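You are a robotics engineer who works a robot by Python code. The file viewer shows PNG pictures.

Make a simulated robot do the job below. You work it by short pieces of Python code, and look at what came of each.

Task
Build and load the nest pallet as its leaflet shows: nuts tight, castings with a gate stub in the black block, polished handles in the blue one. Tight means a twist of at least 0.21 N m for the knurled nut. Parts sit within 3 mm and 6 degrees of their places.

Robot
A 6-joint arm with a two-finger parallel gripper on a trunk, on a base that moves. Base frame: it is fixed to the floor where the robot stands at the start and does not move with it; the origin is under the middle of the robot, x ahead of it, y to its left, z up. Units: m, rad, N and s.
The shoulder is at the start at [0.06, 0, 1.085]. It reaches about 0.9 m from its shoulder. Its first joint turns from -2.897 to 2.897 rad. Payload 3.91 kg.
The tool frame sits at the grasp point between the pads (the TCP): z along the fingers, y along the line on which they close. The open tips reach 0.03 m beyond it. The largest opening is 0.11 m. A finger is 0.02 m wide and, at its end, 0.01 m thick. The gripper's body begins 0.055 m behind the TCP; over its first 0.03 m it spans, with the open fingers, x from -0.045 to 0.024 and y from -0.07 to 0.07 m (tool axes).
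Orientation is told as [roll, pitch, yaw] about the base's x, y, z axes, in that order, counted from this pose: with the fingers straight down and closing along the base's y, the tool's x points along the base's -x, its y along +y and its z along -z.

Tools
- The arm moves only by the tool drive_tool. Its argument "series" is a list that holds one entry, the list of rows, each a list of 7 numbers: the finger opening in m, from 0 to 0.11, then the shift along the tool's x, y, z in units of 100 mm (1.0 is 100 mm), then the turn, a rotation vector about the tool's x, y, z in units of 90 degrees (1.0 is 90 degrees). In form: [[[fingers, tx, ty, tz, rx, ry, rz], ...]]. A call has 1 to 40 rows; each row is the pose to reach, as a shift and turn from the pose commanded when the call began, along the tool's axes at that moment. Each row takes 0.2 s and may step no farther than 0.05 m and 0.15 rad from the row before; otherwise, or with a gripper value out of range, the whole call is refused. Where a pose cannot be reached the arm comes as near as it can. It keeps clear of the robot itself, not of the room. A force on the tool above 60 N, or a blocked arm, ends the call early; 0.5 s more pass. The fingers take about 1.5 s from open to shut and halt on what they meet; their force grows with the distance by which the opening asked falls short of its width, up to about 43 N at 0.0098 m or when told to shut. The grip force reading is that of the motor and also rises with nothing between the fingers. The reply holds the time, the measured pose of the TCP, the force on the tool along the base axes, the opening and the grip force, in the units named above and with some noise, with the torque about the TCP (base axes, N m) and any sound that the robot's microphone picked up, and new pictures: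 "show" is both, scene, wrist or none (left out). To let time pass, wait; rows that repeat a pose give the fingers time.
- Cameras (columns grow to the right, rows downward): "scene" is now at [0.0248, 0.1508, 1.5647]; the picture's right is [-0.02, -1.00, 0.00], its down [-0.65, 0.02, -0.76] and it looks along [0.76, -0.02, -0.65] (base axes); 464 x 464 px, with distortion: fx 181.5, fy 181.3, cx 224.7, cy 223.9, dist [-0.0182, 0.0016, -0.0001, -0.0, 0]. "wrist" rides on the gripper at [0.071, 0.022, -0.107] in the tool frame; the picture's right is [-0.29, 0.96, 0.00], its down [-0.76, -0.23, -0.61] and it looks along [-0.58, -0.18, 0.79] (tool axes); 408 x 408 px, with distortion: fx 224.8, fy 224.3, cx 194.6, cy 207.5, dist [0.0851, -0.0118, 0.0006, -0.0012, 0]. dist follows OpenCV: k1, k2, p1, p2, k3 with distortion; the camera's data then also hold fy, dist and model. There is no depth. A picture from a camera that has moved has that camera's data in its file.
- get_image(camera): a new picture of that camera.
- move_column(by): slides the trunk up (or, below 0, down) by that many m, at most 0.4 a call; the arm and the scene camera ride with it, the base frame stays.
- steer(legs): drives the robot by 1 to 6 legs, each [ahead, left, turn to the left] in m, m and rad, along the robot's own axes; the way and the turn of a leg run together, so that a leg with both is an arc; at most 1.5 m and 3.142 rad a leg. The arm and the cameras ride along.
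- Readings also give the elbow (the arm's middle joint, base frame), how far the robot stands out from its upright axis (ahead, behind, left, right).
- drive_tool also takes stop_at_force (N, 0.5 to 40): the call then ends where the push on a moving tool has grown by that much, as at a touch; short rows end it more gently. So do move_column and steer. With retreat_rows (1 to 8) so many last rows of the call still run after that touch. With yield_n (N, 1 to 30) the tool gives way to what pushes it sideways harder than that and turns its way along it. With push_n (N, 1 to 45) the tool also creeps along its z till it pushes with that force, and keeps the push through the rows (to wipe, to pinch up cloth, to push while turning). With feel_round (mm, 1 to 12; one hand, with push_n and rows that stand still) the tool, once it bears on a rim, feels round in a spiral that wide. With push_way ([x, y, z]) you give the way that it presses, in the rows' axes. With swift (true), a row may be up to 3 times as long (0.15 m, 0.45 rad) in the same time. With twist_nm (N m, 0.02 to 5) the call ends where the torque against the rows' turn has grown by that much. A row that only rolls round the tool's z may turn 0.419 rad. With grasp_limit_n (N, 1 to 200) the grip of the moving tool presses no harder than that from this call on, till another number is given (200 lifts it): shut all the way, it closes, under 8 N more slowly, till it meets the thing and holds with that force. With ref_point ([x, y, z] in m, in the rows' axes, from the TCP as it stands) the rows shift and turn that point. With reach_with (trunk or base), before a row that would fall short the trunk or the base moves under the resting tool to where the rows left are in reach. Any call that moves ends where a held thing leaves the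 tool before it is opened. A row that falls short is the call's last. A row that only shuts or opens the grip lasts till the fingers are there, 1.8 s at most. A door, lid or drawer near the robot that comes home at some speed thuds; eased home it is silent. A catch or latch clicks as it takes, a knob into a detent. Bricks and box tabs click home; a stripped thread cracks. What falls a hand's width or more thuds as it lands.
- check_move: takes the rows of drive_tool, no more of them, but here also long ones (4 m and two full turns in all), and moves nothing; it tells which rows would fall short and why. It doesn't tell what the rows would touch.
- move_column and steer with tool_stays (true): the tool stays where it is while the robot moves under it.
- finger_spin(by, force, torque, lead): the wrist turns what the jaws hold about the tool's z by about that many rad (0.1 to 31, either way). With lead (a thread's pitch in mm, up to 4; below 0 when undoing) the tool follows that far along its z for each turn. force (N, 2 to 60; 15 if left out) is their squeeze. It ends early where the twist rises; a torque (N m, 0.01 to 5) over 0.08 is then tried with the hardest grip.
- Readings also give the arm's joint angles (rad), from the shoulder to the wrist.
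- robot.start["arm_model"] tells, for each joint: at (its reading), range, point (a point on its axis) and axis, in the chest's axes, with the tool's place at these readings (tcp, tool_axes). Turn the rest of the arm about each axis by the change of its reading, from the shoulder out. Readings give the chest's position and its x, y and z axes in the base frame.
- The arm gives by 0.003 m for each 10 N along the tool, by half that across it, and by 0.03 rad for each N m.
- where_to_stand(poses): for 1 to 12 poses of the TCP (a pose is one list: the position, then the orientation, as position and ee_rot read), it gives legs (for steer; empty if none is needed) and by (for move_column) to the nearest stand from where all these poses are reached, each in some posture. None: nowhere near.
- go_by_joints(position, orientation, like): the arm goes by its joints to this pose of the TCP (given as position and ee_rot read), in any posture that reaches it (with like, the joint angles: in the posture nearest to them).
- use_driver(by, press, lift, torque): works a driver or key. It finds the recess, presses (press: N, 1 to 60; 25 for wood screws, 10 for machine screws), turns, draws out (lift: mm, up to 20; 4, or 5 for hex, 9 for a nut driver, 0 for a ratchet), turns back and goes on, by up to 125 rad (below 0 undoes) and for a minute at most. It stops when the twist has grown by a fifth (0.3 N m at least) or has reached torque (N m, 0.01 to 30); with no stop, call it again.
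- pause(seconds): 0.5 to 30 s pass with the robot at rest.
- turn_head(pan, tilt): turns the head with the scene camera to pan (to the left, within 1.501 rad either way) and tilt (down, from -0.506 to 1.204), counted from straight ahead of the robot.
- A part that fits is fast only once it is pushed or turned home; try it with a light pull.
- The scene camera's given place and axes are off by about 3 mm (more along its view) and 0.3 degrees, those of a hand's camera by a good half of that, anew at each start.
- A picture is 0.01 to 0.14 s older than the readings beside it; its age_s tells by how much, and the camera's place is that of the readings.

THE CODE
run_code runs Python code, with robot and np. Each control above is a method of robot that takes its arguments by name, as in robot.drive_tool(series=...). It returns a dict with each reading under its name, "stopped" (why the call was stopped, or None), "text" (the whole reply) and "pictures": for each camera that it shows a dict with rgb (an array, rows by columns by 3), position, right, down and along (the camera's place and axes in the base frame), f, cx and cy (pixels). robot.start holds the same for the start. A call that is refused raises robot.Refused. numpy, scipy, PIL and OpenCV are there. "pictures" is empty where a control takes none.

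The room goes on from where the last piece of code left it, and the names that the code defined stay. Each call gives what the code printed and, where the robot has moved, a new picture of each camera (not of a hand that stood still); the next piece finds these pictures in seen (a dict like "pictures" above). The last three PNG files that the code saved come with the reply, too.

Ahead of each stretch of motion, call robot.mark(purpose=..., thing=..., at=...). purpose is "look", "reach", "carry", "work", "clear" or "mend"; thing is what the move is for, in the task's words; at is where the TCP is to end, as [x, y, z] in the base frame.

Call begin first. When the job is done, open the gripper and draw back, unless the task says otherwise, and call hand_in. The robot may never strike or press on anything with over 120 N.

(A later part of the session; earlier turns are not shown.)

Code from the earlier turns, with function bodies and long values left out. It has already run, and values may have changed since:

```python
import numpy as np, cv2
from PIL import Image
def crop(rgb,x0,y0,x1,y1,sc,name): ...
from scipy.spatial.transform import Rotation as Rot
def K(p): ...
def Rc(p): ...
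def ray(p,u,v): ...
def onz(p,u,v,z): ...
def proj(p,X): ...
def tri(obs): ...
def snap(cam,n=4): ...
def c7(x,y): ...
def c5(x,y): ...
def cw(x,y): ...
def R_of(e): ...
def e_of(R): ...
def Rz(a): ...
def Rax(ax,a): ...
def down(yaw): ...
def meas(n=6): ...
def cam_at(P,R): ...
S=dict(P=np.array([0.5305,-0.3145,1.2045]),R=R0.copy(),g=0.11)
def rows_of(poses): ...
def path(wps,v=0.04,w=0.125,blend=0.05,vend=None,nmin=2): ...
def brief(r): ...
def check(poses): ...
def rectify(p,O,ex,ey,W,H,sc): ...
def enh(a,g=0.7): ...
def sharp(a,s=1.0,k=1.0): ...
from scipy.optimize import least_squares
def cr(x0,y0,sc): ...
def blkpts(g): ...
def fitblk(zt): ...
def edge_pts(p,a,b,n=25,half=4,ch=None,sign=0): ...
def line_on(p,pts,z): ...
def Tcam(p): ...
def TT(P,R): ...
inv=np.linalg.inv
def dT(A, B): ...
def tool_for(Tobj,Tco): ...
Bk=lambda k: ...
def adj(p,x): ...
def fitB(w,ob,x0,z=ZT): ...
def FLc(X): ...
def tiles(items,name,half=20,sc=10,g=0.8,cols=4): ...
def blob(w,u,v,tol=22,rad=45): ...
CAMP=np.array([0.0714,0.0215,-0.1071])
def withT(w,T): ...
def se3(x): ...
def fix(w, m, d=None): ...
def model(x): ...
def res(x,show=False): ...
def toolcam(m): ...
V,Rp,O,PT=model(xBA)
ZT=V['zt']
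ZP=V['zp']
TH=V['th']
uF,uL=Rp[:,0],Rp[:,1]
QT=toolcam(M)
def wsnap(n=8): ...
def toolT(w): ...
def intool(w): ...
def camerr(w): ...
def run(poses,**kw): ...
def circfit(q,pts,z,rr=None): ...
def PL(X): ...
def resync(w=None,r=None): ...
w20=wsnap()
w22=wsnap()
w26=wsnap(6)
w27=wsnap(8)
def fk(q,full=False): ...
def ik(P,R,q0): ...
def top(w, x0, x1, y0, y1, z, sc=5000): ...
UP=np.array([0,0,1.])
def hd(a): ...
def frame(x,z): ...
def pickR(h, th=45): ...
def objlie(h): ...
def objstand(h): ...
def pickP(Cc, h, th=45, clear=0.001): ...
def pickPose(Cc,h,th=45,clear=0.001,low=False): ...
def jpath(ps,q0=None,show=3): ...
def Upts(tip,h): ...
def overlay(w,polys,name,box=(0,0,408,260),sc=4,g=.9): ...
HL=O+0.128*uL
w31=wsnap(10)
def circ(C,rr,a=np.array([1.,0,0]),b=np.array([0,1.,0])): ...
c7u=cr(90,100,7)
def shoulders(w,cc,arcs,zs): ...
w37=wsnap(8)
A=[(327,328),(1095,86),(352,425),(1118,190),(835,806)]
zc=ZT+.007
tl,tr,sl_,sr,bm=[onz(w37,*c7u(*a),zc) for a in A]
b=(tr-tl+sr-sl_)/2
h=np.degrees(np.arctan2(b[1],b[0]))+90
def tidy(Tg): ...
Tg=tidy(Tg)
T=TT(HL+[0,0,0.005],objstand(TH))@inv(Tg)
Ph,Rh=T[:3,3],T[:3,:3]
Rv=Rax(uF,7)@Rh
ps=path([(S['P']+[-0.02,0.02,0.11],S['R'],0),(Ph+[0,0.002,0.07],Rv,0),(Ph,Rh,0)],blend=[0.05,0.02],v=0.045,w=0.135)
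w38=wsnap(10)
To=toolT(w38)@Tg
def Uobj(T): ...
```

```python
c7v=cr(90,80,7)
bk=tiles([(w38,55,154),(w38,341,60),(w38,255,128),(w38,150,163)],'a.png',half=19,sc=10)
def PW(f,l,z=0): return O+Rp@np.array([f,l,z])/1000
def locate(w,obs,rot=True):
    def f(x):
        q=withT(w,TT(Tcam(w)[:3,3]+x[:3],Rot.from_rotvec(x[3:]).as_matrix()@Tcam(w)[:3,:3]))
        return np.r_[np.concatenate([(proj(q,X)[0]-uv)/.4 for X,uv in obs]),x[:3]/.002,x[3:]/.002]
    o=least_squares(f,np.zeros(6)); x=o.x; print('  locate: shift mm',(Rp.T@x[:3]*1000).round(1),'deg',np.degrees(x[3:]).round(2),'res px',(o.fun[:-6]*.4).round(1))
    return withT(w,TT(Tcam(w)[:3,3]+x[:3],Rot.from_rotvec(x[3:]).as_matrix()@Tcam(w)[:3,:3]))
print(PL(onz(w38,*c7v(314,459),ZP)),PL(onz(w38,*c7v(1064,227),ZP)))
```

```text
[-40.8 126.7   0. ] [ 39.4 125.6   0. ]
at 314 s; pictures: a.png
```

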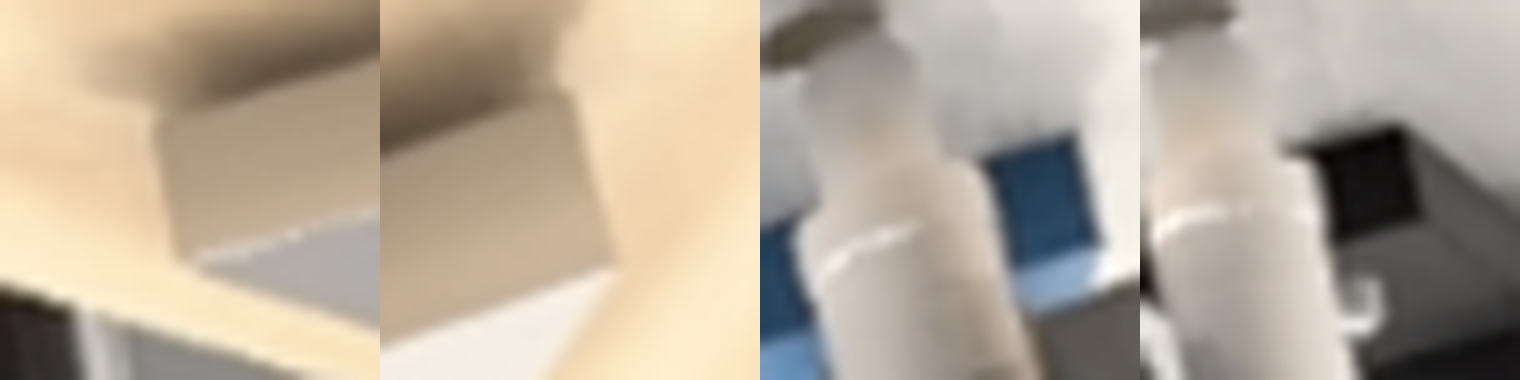

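```python
obs=[(PW(-40,128),c7v(314,459)),(PW(40,128),c7v(1064,227)),(PW(-98.3,139.7),bk(0,178,263)[1:]),(PW(98.3,139.7),bk(1,620,268)[1:]),(PW(-27.3,62,0),c7v(603,603)),(PW(-27.3,62,36.5),c7v(660,833))]
w38l=locate(w38,obs[:4]); To=toolT(w38l)@Tg; print(PL(To[:3,3]),np.degrees(np.arctan2(To[1,0],To[0,0])),[PL((To@[0,a,0,1])[:3]) for a in(.04,-.04)])
print('pin tip px',proj(w38l,[(To@[0,a,0,1])[:3] for a in(.04,-.04)]),c7v(329,468),c7v(1092,226))
```

```text
locate: shift mm [0.8 2.2 0. ] deg [0.02 0.15 0.1 ] res px [ 0.3  0.2 -0.4  0.1 -0.   0.3  0.  -0.4]
[  2.4 130.3   2.1] 85.07120717562357 [array([ 42.4, 130.1,   2.1]), array([-37.6, 130.6,   2.2])]
pin tip px [[245.4814 112.326 ]
 [136.6779 146.0409]] (136.57142857142856, 146.42857142857144) (245.57142857142858, 111.85714285714286)
at 314 s; pictures: none, as the robot has not moved
```

```python
S['P']=S['P']+[0.002,0.0007,-0.003]; S['R']=Rz(-0.36)@S['R']
Tcur=TT(S['P'],S['R']); piv=(Tcur@Tg)[:3,3]; dR=Rz(0.35)
P=piv+dR@(S['P']-piv)-0.0024*uF-0.0023*uL; R=dR@S['R']
ps=[(P-[0,0,d],R,0) for d in(0,.0005,.002,.004,.006,.008,.010,.012,.014,.016,.018)]
r=run(ps,stop_at_force=10)
w39=wsnap(8); camerr(w39); To=toolT(w39)@Tg; print(PL(To[:3,3]))
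crop(w39['rgb'],90,80,310,230,7,'b.png')
```

```text
t 317.2 stop stopped in row 11: the force on the tool changed by as much as was asked; the commanded pose now lies on the row's line, as far along as the tool got P [0.673, 0.3081, 0.9331] e [0.008, -0.822, -1.657] F [1.2, 0.9, -1.2] T [0.03, -0.05, -0.02] w 0.0896 gf 43.3 q [-0.915, 1.237, 0.0, 0.731, -0.435, 1.874, 2.59]
  > joints allow a turn about the tool's z of: [0.349, -5.585]
  > heard: snap
  > stopped in row 11: the force on the tool changed by as much as was asked; the commanded pose now lies on the row's line, as far along as the tool got
  err mm [-0.7  1.   0. ] deg [ 0.14 -0.32 -0.02]
  cam-derived tool vs cmd (array([ 0.34,  0.68, -0.17]), array([ 0.15, -0.37, -0.  ]))
[  0.  127.4 -11.1]
at 317 s; pictures: scene, wrist, b.png
```

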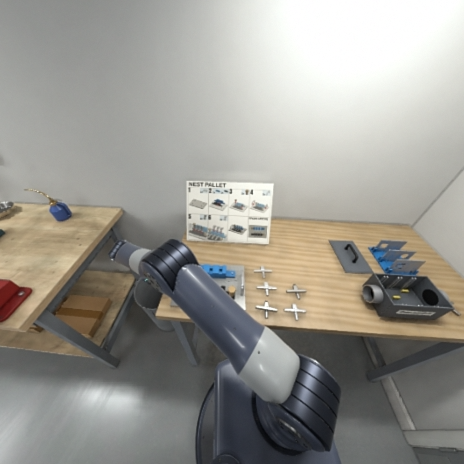

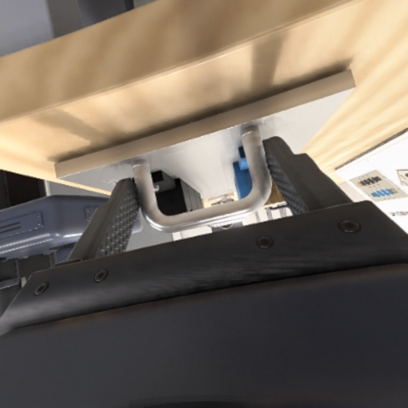

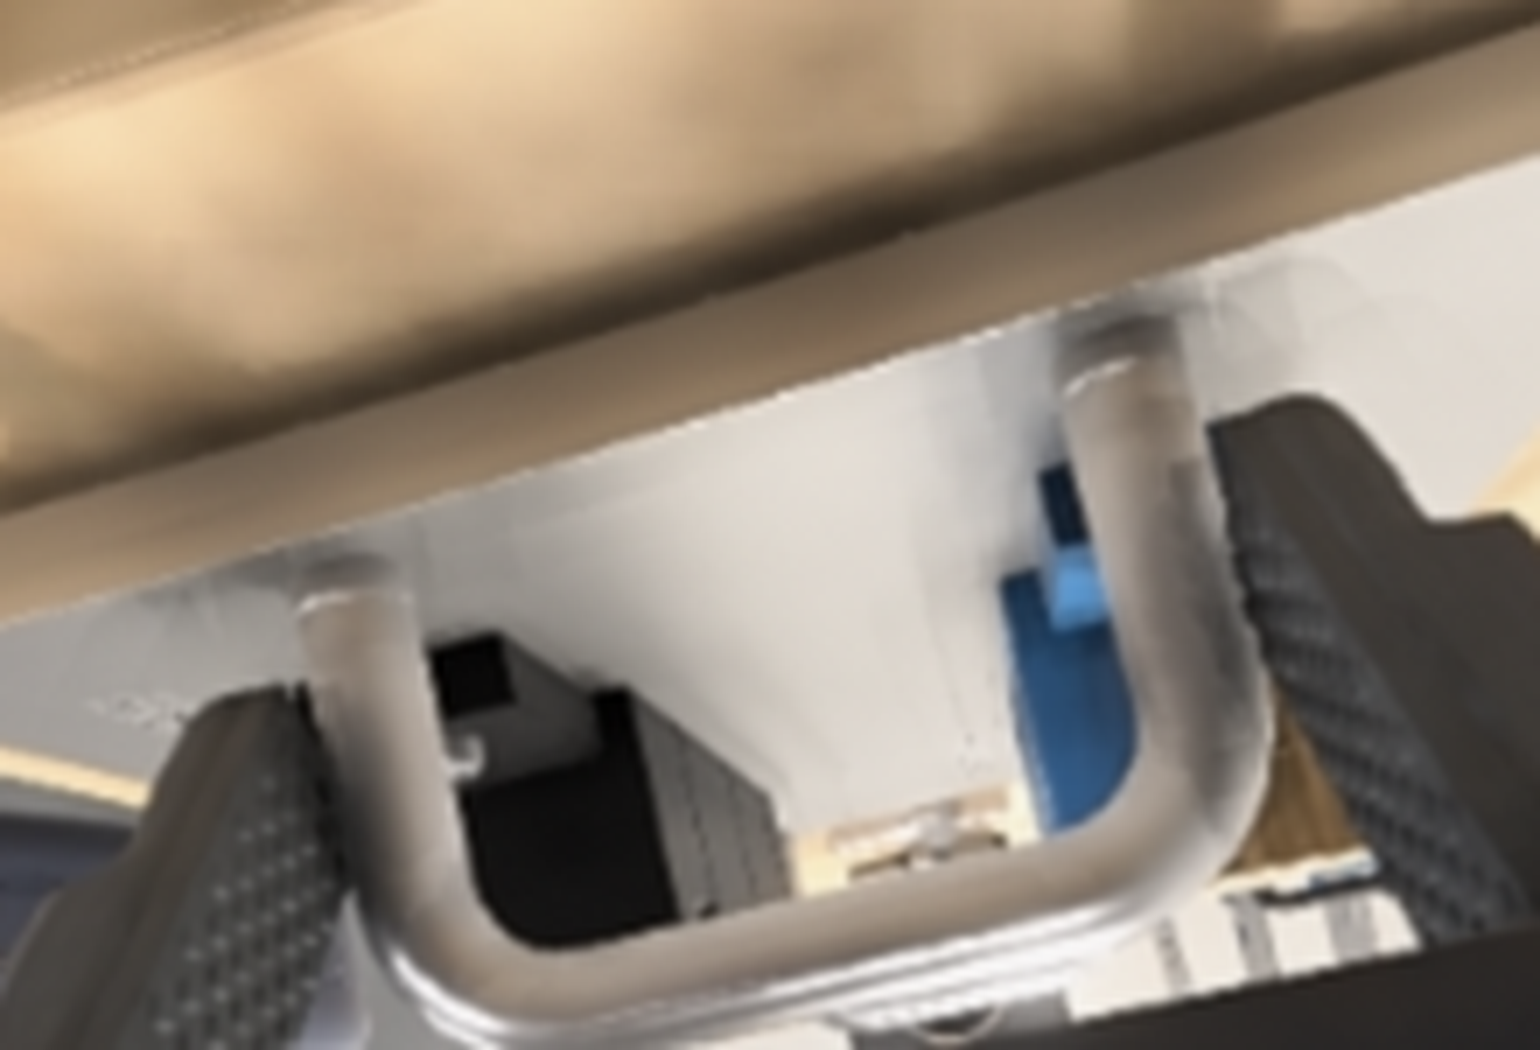

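```python
robot.mark(purpose="work",thing="second bow handle",at=S['P'].tolist())
P=S['P'].copy(); r=run([(P+[0,0,d],S['R'],0) for d in(.0018,.0018,.0018)])
def ptop(w,f0,f1,l0,l1,z,sc=10):   # up=+F, right=-L
    return rectify(w,PW(f0,l1,z),-uL,uF,(l1-l0)/1000,(f1-f0)/1000,sc*1000)
a=ptop(w22,-75,-20,-70,70,36.5); b=ptop(w27,-75,-20,-70,70,36.5); cc=ptop(w31,20,75,-70,70,36.5)
Image.fromarray(np.vstack([enh(np.clip(a,0,120),.8),enh(np.clip(b,0,120),.8),cc])).save('a.png')
for zz in(-.052,-.055,-.06):
    for uv in((368,200),(33,272)):
        d=ray(QT,*uv); o_=QT['position']; print(zz,(o_+d*(zz-o_[2])/d[2]).round(4))
w20t=top(w20,.675,.765,-.12,-.02,ZT+.013,8000); w26t=top(w26,.515,.605,-.105,-.005,ZT+.013,8000)
Image.fromarray(np.hstack([w20t,w26t])).save('b.png')
```

```text
t 317.8 stop None P [0.673, 0.3081, 0.9331] e [0.008, -0.822, -1.657] F [1.3, 4.0, -6.3] T [0.05, -0.1, -0.05] w 0.0896 gf 42.9 q [-0.915, 1.236, 0.0, 0.737, -0.435, 1.871, 2.592]
  > mean force: [1.86, 3.53, -5.96]
  > joints allow a turn about the tool's z of: [0.349, -5.585]
  err mm [-0.7  1.  -1.8] deg [ 0.14 -0.32 -0.02]
-0.052 [ 0.0199  0.0569 -0.052 ]
-0.052 [ 0.0206 -0.0587 -0.052 ]
-0.055 [ 0.0228  0.0549 -0.055 ]
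-0.055 [ 0.0234 -0.0544 -0.055 ]
-0.06 [ 0.0276  0.0515 -0.06  ]
-0.06 [ 0.0281 -0.0473 -0.06  ]
at 318 s; pictures: scene, wrist, a.png, b.png
```

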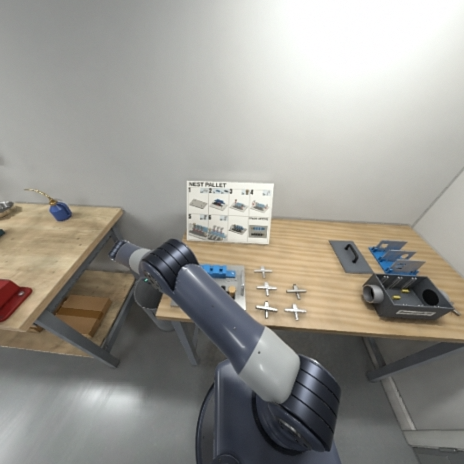

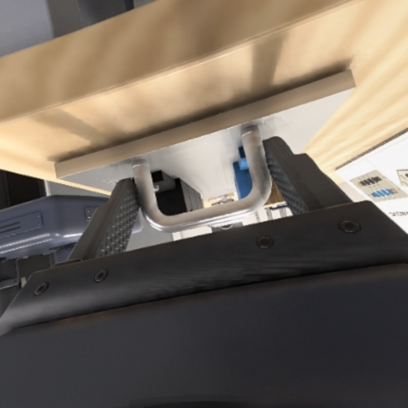

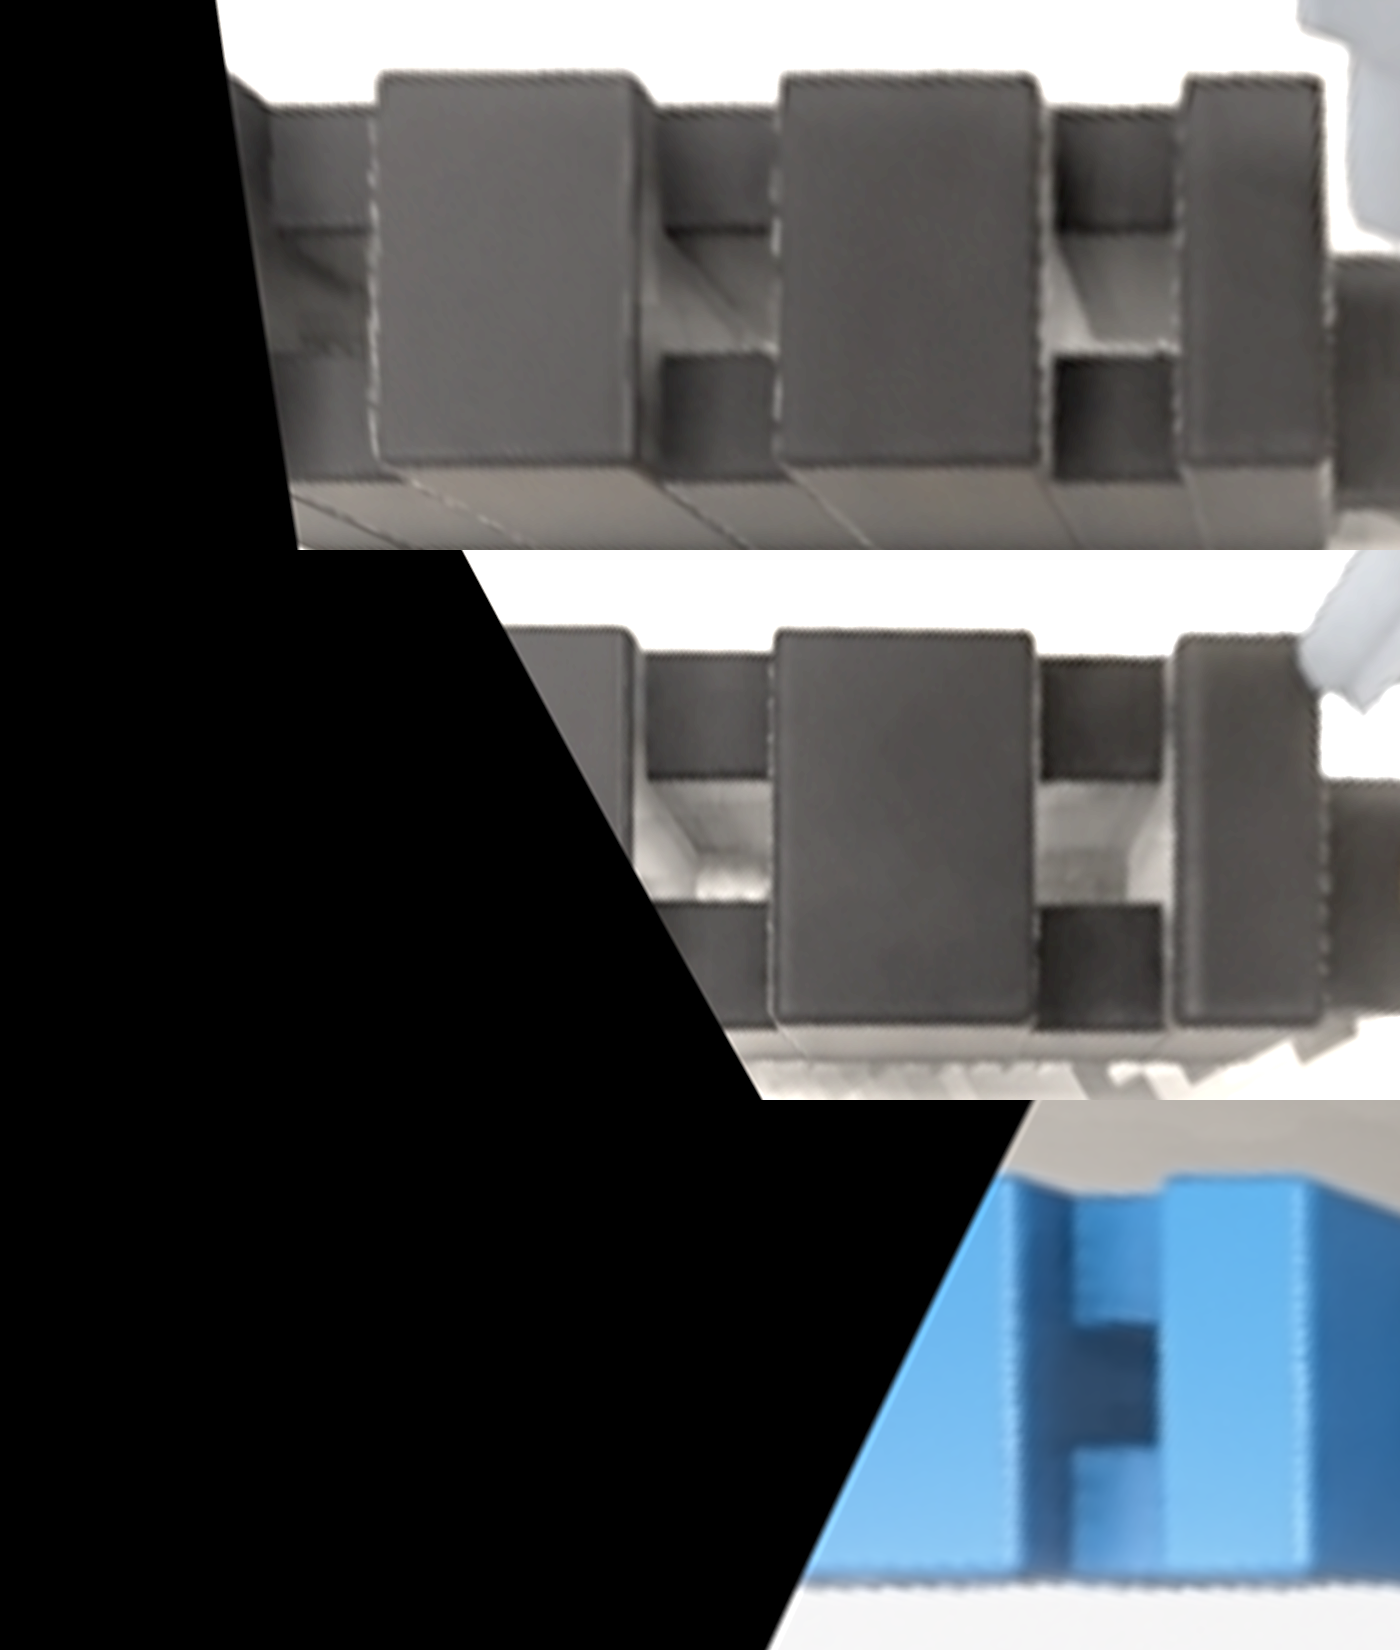

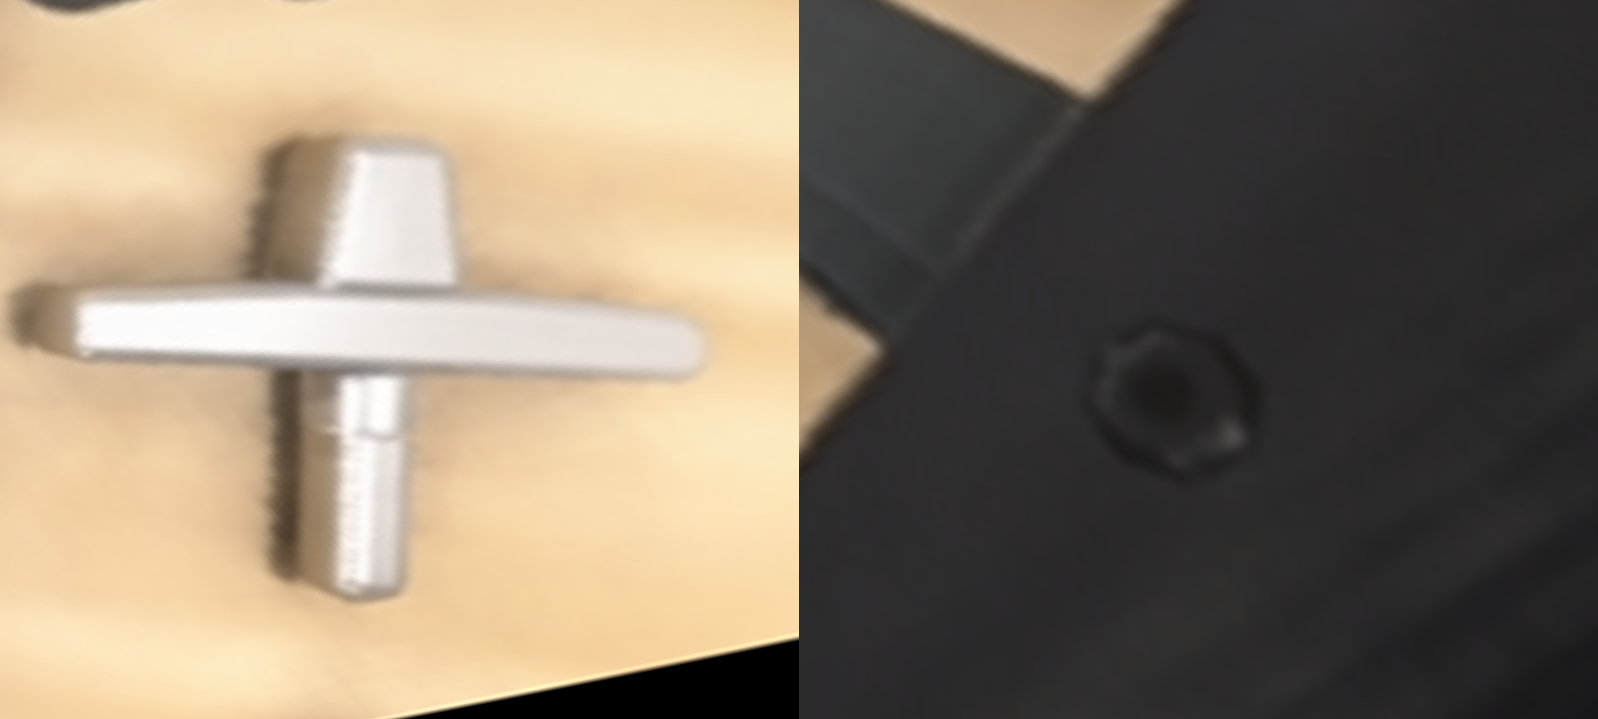

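```python
def Xmodel(T,t=0.006):
    # cross outline on the face that lies up (+x of the part frame); z = stem way
    o=[(.04,-.004),(.04,.004),(.008,.0055),(.005,.0055),(.005,.034),(-.005,.034),(-.005,.0055),(-.008,.0055),(-.04,.004),(-.04,-.004),(-.009,-.0055),(-.0065,-.024),(.0065,-.024),(.009,-.0055),(.04,-.004)]
    return np.array([(T@[t,a,l,1])[:3] for a,l in o])
X2=(np.array([0.5592,-0.0533,ZT+.0065]),170.3)
S['P']=np.array([0.6732,0.3078,0.9349]); 
Pg,Rg=pickPose(X2[0],X2[1],45,0.0025); print(Pg)
S0=dict(S); S['g']=0.11
Rm=Rax(uF,6)@S['R']
ps=path([(S['P']+[0,0,0.06],Rm,0.11),(S['P']+[-0.02,-0.07,0.1],Rax(uF,20)@S['R'],0.11),(Pg+[0,0.02,0.11],Rg,0.1),(Pg+[0,0,0.035],Rg,0.096)],blend=[0.02,0.04,0.035],v=0.045,w=0.135); print(len(ps)); q=jpath(ps,show=2)
def handpts(P,R,g):
    pts=[(x,sg*(g/2+t),.03) for x in(-.01,.01) for sg in(1,-1) for t in(0,.01)]+[(x,y,z) for x in(-.045,.024) for y in(-.07,-.035,0,.035,.07) for z in(-.055,-.085,-.13)]+[tuple(CAMP+[a,b,cc]) for a in(-.015,.02) for b in(-.018,.018) for cc in(-.02,.015)]
    return np.array([P+R@np.array(a) for a in pts])
def clearance(ps,extra=None):
    out=[]
    for P,R,g in ps:
        X=handpts(P,R,g)
        if extra is not None: X=np.vstack([X,[(TT(P,R)@[*e,1])[:3] for e in extra]])
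        L=np.array([PL(x) for x in X]); best=(L[:,2]+14).min()
        boxes=[(0,128,46,6.5,58),(0,-128,46,6.5,58),(47,89,14,14,50),(-47,-89,14,14,50),(47,0,20,62,37),(-47,0,20,62,37),(0,0,99,140,0)]+OCC
        for f,l,a,b,z in boxes:
            d=np.linalg.norm(np.maximum(np.c_[np.abs(L[:,0]-f)-a,np.abs(L[:,1]-l)-b,L[:,2]-z],0),axis=1).min(); best=min(best,d)
        out.append(int(best))
    return out
OCC=[]
print(clearance(ps)); S.update(S0)
```

```text
[ 0.5731 -0.0557  0.9084]
20
0 [0.673 0.308 0.953] [-0.91  1.19  0.75 -0.42  1.87  2.58] True wrist [0.68 0.45 1.1 ]
2 [0.663 0.272 1.015] [-0.86  0.9   1.04 -0.34  1.69  2.55] True wrist [0.67 0.39 1.18]
4 [0.646 0.213 1.033] [-0.75  0.65  1.35 -0.24  1.45  2.33] True wrist [0.66 0.29 1.22]
6 [0.634 0.174 1.031] [-0.64  0.54  1.51 -0.13  1.33  2.  ] True wrist [0.66 0.22 1.23]
8 [0.623 0.134 1.029] [-0.51  0.48  1.62 -0.01  1.28  1.61] True wrist [0.66 0.16 1.23]
10 [0.611 0.095 1.026] [-0.36  0.45  1.68  0.1   1.31  1.22] True wrist [0.67 0.1  1.22]
12 [0.6   0.055 1.024] [-0.22  0.46  1.71  0.16  1.39  0.84] True wrist [0.69 0.04 1.21]
14 [0.588 0.016 1.022] [-0.09  0.51  1.71  0.16  1.5   0.5 ] True wrist [ 0.7  -0.01  1.19]
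16 [ 0.577 -0.024  1.019] [0.01 0.57 1.69 0.11 1.62 0.19] True wrist [ 0.71 -0.05  1.17]
18 [ 0.573 -0.052  0.958] [0.08 0.73 1.7  0.06 1.5  0.06] True wrist [ 0.72 -0.08  1.1 ]
19 [ 0.573 -0.056  0.943] [0.09 0.76 1.7  0.06 1.46 0.05] True wrist [ 0.72 -0.08  1.09]
[7, 11, 38, 56, 56, 57, 60, 58, 57, 57, 55, 46, 40, 38, 40, 41, 47, 39, 22, 21]
at 318 s; pictures: none, as the robot has not moved
```

```python
robot.mark(purpose="clear",thing="second bow handle",at=(S['P']+[0,0,0.06]).tolist())
r=run([(S['P']-[0,0,0.0015],S['R'],0.11)])
robot.mark(purpose="reach",thing="casting with a gate stub",at=Pg.tolist())
r=run(ps)
w40=wsnap(8); camerr(w40)
overlay(w40,[Xmodel(TT(X2[0],objlie(X2[1])))],'a.png',box=(90,100,310,250),sc=7)
```

```text
t 318.6 stop None P [0.6745, 0.3076, 0.9349] e [0.007, -0.83, -1.657] F [0.1, 0.6, -0.5] T [0.01, -0.02, -0.02] w 0.1099 gf 0.0 q [-0.916, 1.241, 0.0, 0.73, -0.44, 1.883, 2.59]
  > joints allow a turn about the tool's z of: [0.349, -5.585]
  err mm [ 1.3 -0.2  1.5] deg [-0.31 -0.25 -0.06]
t 323.8 stop None P [0.5757, -0.0557, 0.9429] e [0.001, 0.78, -0.168] F [0.0, 0.5, 0.1] T [-0.02, 0.03, -0.01] w 0.0961 gf 0.1 q [0.084, 0.761, 0.0, 1.696, 0.061, 1.461, 0.054]
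  > joints allow a turn about the tool's z of: [2.967, -2.967]
  err mm [ 2.6 -0.  -0.5] deg [-0.01 -0.31  0.03]
  cam-derived tool vs cmd (array([ 3.29, -0.92, -0.66]), array([-0.08, -0.29, -0.  ]))
at 324 s; pictures: scene, wrist, a.png
```

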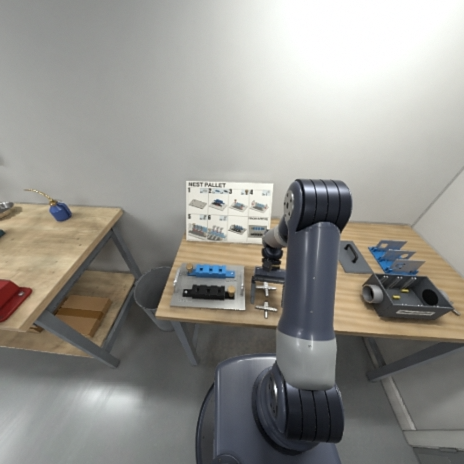

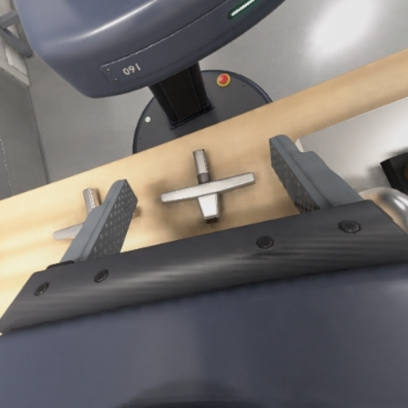

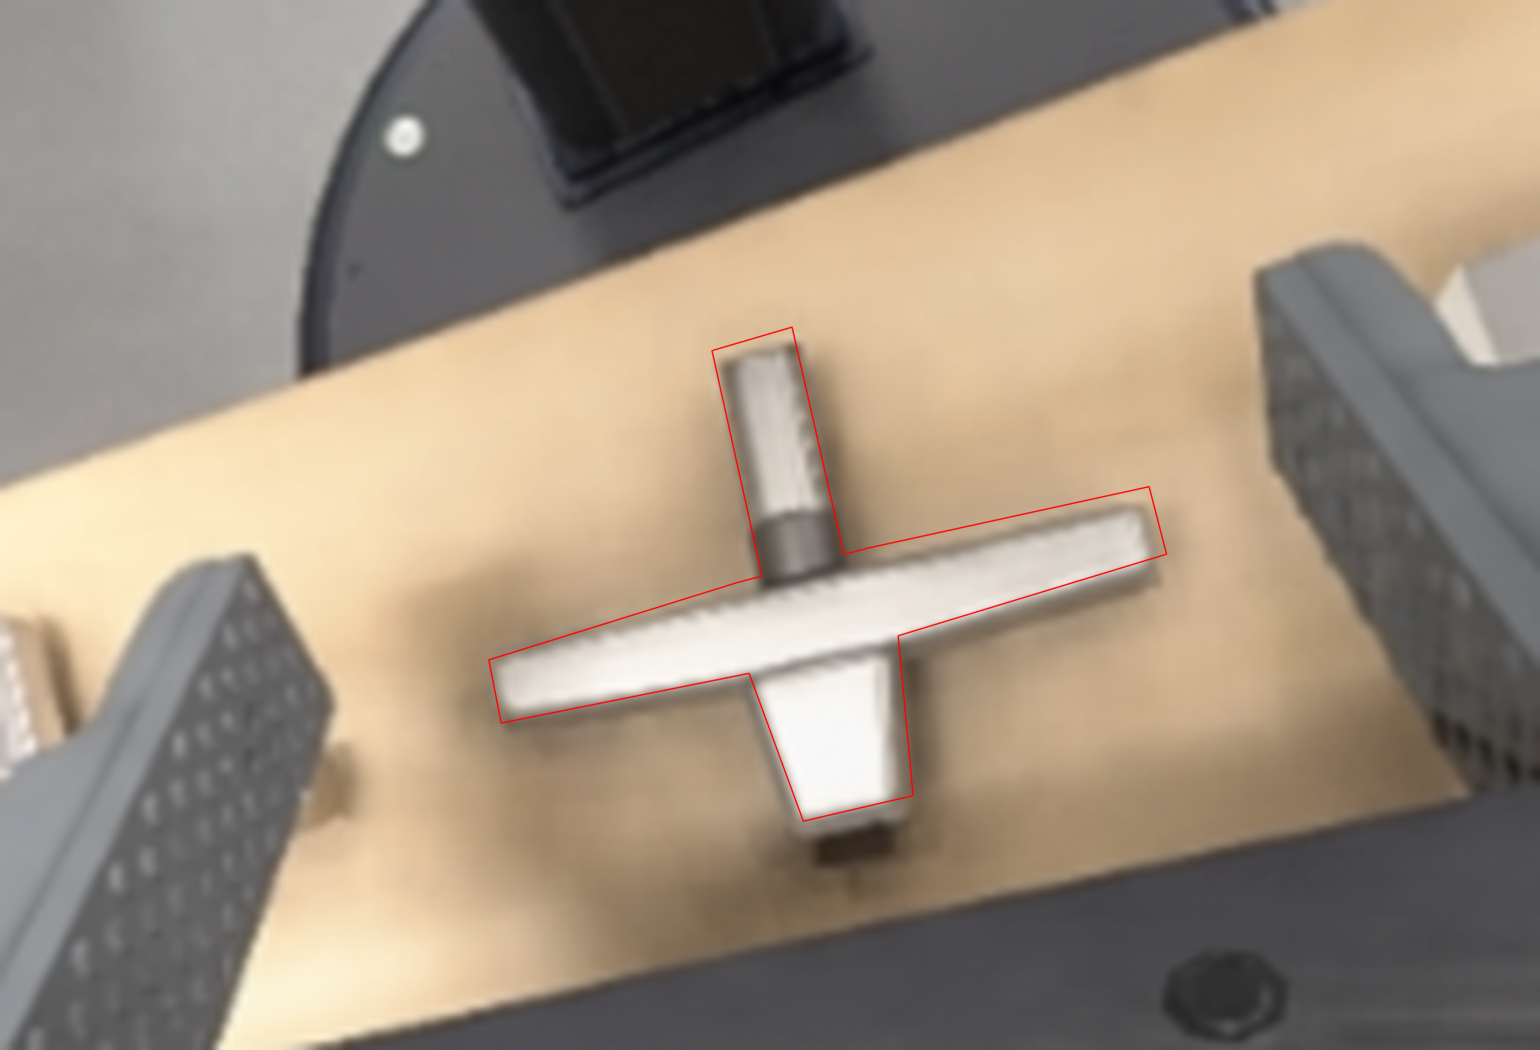

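```python
S['P']=S['P']+[0.0028,-0.0004,-0.0005]; S['R']=Rax([0,1,0],-0.28)@S['R']
def fitX(w,cc,l,r_,tip,hub=None,z=None):
    z=ZT+.0075 if z is None else z
    a=onz(w,*cc(*l),z+.004); b=onz(w,*cc(*r_),z+.004); t=onz(w,*cc(*tip),z+.002); m=(a+b)/2; m[2]=z
    d=np.cross(UP,b-a); d/=np.linalg.norm(d); d*=np.sign(d@(t-m)); h=np.degrees(np.arctan2(d[1],d[0]))
    print('  cross',m,'heading',round(h,2),'bar',np.linalg.norm(b-a).round(4),'tip along/side',((t-m)@d).round(4),((t-m)@np.cross(UP,d)).round(4))
    return m,h
m,h=fitX(w40,c7u,(497,692),(1152,535),(762,350))
Pg,Rg=pickPose(m,h,45,0.0028)
ps=path([(Pg+[0,0,0.014],Rg,0.092),(Pg,Rg,0.090)],v=0.02,blend=0.01); print(len(ps))
r=run(ps)
w41=wsnap(6); camerr(w41); T=toolT(w41); print('corner z',(T@[-.01,.045,.03,1])[2],(T@[-.01,-.045,.03,1])[2])
r=run([(S['P'],S['R'],0.0)])
w42=wsnap(8); camerr(w42); crop(w42['rgb'],90,100,310,250,7,'a.png')
```

```text
cross [ 0.5598 -0.0538  0.8851] heading 169.34 bar 0.0792 tip along/side 0.0341 -0.0005
4
t 325.5 stop None P [0.5725, -0.0568, 0.9107] e [-0.005, 0.787, -0.186] F [-0.3, -0.2, -0.2] T [0.04, 0.03, -0.02] w 0.0897 gf 0.0 q [0.093, 0.843, 0.0, 1.698, 0.065, 1.386, 0.054]
  > joints allow a turn about the tool's z of: [2.967, -2.967]
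  err mm [-1.2 -0.3  2. ] deg [-0.18  0.13  0.2 ]
  cam-derived tool vs cmd (array([-0.37, -1.25,  2.36]), array([-0.15,  0.11,  0.06]))
corner z 0.8826808579813902 0.8829490019661258
t 326.5 stop None P [0.5729, -0.0564, 0.9104] e [-0.005, 0.788, -0.187] F [0.3, -0.8, 1.5] T [0.03, -0.01, 0.02] w 0.0791 gf 43.0 q [0.091, 0.845, 0.0, 1.696, 0.066, 1.388, 0.056]
  > mean force: [0.31, -0.62, 1.31]
  > joints allow a turn about the tool's z of: [2.967, -2.967]
  err mm [-0.8  0.1  1.7] deg [-0.17  0.18  0.15]
  cam-derived tool vs cmd (array([ 0.19, -1.77,  0.82]), array([-0.14,  0.24,  0.16]))
at 327 s; pictures: scene, wrist, a.png
```

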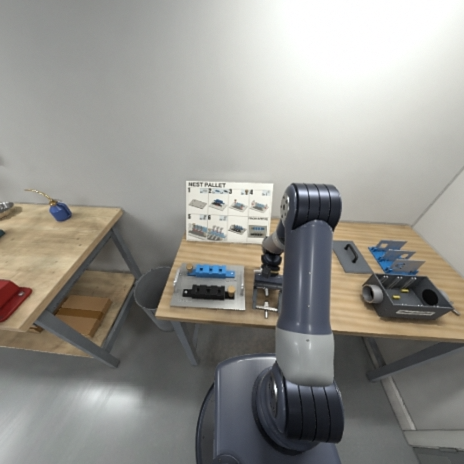

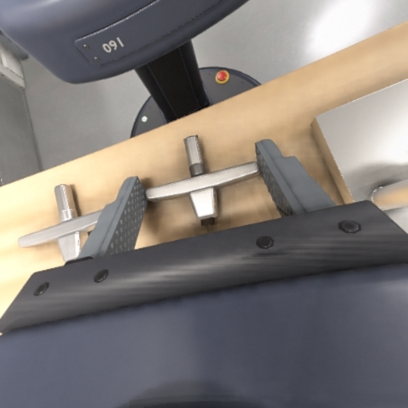

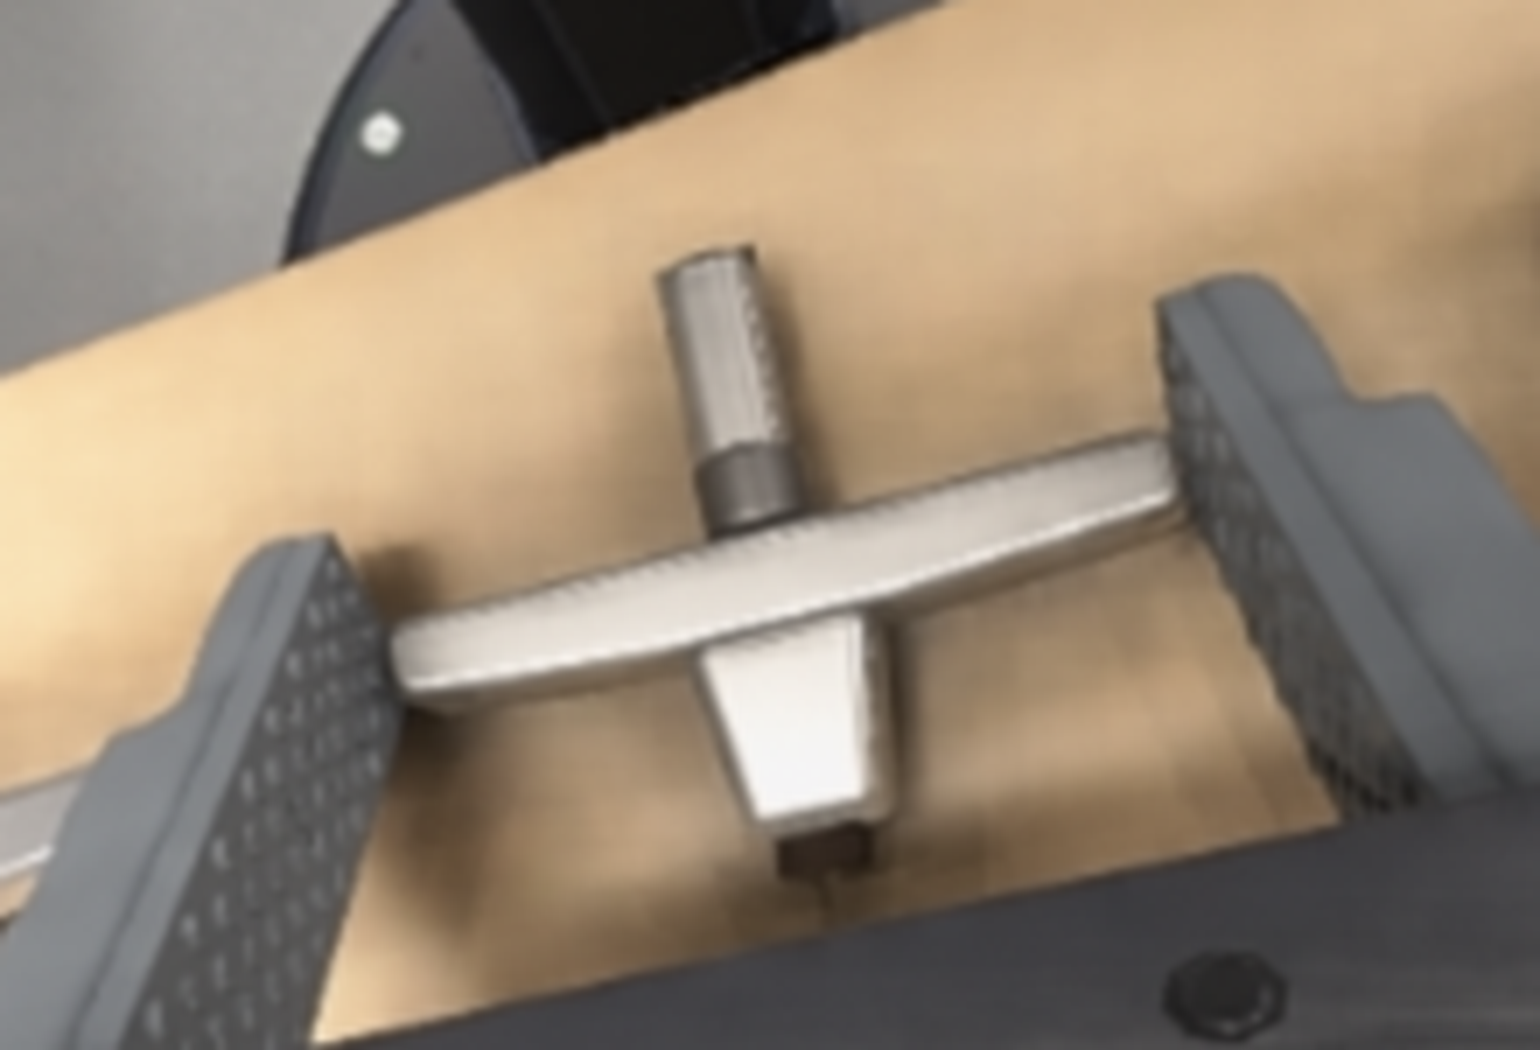

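```python
m,h=fitX(w42,c7u,(392,658),(1173,466),(706,258))
def inhand(w,m,h):
    Tg=inv(toolT(w))@TT(m,objlie(h)); print(Tg.round(4)); return Tg
Tg=inhand(w42,m,h)
S['P']=S['P']+[-0.0005,-0.0007,0.0014]
NB=[PW(-46.8,l-0.5) for l in(40,0,-40)]; NU=[PW(47.2,l) for l in(40,0,-40)]
def placePose(N,tipz,Tg):
    T=TT(N+[0,0,tipz+0.034],objstand(TH-180))@inv(Tg); return T[:3,3],T[:3,:3]
XP=[(0,0,.034),(0,.04,0),(0,-.04,0),(0,0,-.028)]
def carryX(N,Tg,lift=0.10,tipz=0.042):
    Ph,Rh=placePose(N,tipz,Tg); P1=S['P'].copy(); P1[2]=ZT+0.03+lift
    ps=path([(P1,S['R'],0),(Ph+[0,-0.005,0.04],Rh,0),(Ph,Rh,0)],blend=[0.05,0.025],v=0.04,w=0.135)
    print(len(ps),clearance(ps,[(Tg@[*a,1])[:3] for a in XP])); jpath(ps,show=4); return ps,Ph,Rh
ps,Ph,Rh=carryX(NB[0],Tg)
```

```text
cross [ 0.5586 -0.0553  0.8851] heading 168.45 bar 0.0782 tip along/side 0.0331 -0.0002
[[ 0.7096 -0.0107  0.7044 -0.0064]
 [-0.003   0.9998  0.0184  0.0002]
 [-0.7045 -0.0153  0.7095  0.0282]
 [ 0.      0.      0.      1.    ]]
21 [19, 27, 58, 58, 55, 51, 44, 36, 32, 23, 24, 30, 27, 32, 37, 38, 40, 42, 41, 17, 5]
0 [ 0.573 -0.057  0.926] [0.1  0.8  1.7  0.06 1.42 0.05] True wrist [ 0.72 -0.08  1.07]
4 [ 0.579 -0.025  1.01 ] [ 0.02  0.53  1.74  0.12  1.49 -0.13] True wrist [ 0.7  -0.05  1.18]
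8 [0.59  0.03  1.014] [-0.09  0.39  1.84  0.25  1.24 -0.49] True wrist [ 0.66 -0.01  1.2 ]
12 [0.601 0.085 1.018] [-0.16  0.31  1.94  0.47  0.99 -0.97] True wrist [0.62 0.01 1.21]
16 [0.611 0.14  1.021] [-0.21  0.32  2.01  0.86  0.83 -1.65] True wrist [0.6  0.02 1.19]
20 [0.617 0.176 0.983] [-0.24  0.48  2.04  1.26  0.77 -2.27] True wrist [0.6  0.03 1.13]
at 327 s; pictures: none, as the robot has not moved
```

```python
robot.mark(purpose="carry",thing="casting with a gate stub",at=(Ph-[0,0,0.04]).tolist())
r=run(ps)
w43=wsnap(10); camerr(w43); To=toolT(w43)@Tg; print(PL(To[:3,3]))
def blockpolys(F0,L0):
    out=[]
    for a,b in((62,47),(33,7),(-7,-33),(-47,-62)):
        out.append(np.array([PW(F0+f,L0+l,36.5) for f,l in((-19.7,a),(19.7,a),(19.7,b),(-19.7,b),(-19.7,a))]))
    return out
overlay(w43,[Xmodel(To,.005)]+blockpolys(-46.8,-0.5)+blockpolys(47.2,0),'a.png',box=(90,50,330,240),sc=6,g=.6)
crop(enh(w43['rgb'],.6),90,50,330,240,6,'b.png')
```

```text
t 331.3 stop None P [0.6175, 0.1764, 0.9829] e [-0.026, -0.78, 1.505] F [-0.5, 0.0, -1.9] T [-0.04, -0.01, -0.02] w 0.0791 gf 42.8 q [-0.251, 0.487, 0.0, 2.044, 1.265, 0.763, -2.278]
  > joints allow a turn about the tool's z of: [5.236, -0.698]
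  err mm [ 0.1  0.7 -0.6] deg [-0.09  0.   -0.07]
  cam-derived tool vs cmd (array([-1.11,  0.4 , -2.13]), array([-0.26, -0.01, -0.06]))
[-47.9  39.7  73.8]
at 331 s; pictures: scene, wrist, a.png, b.png
```

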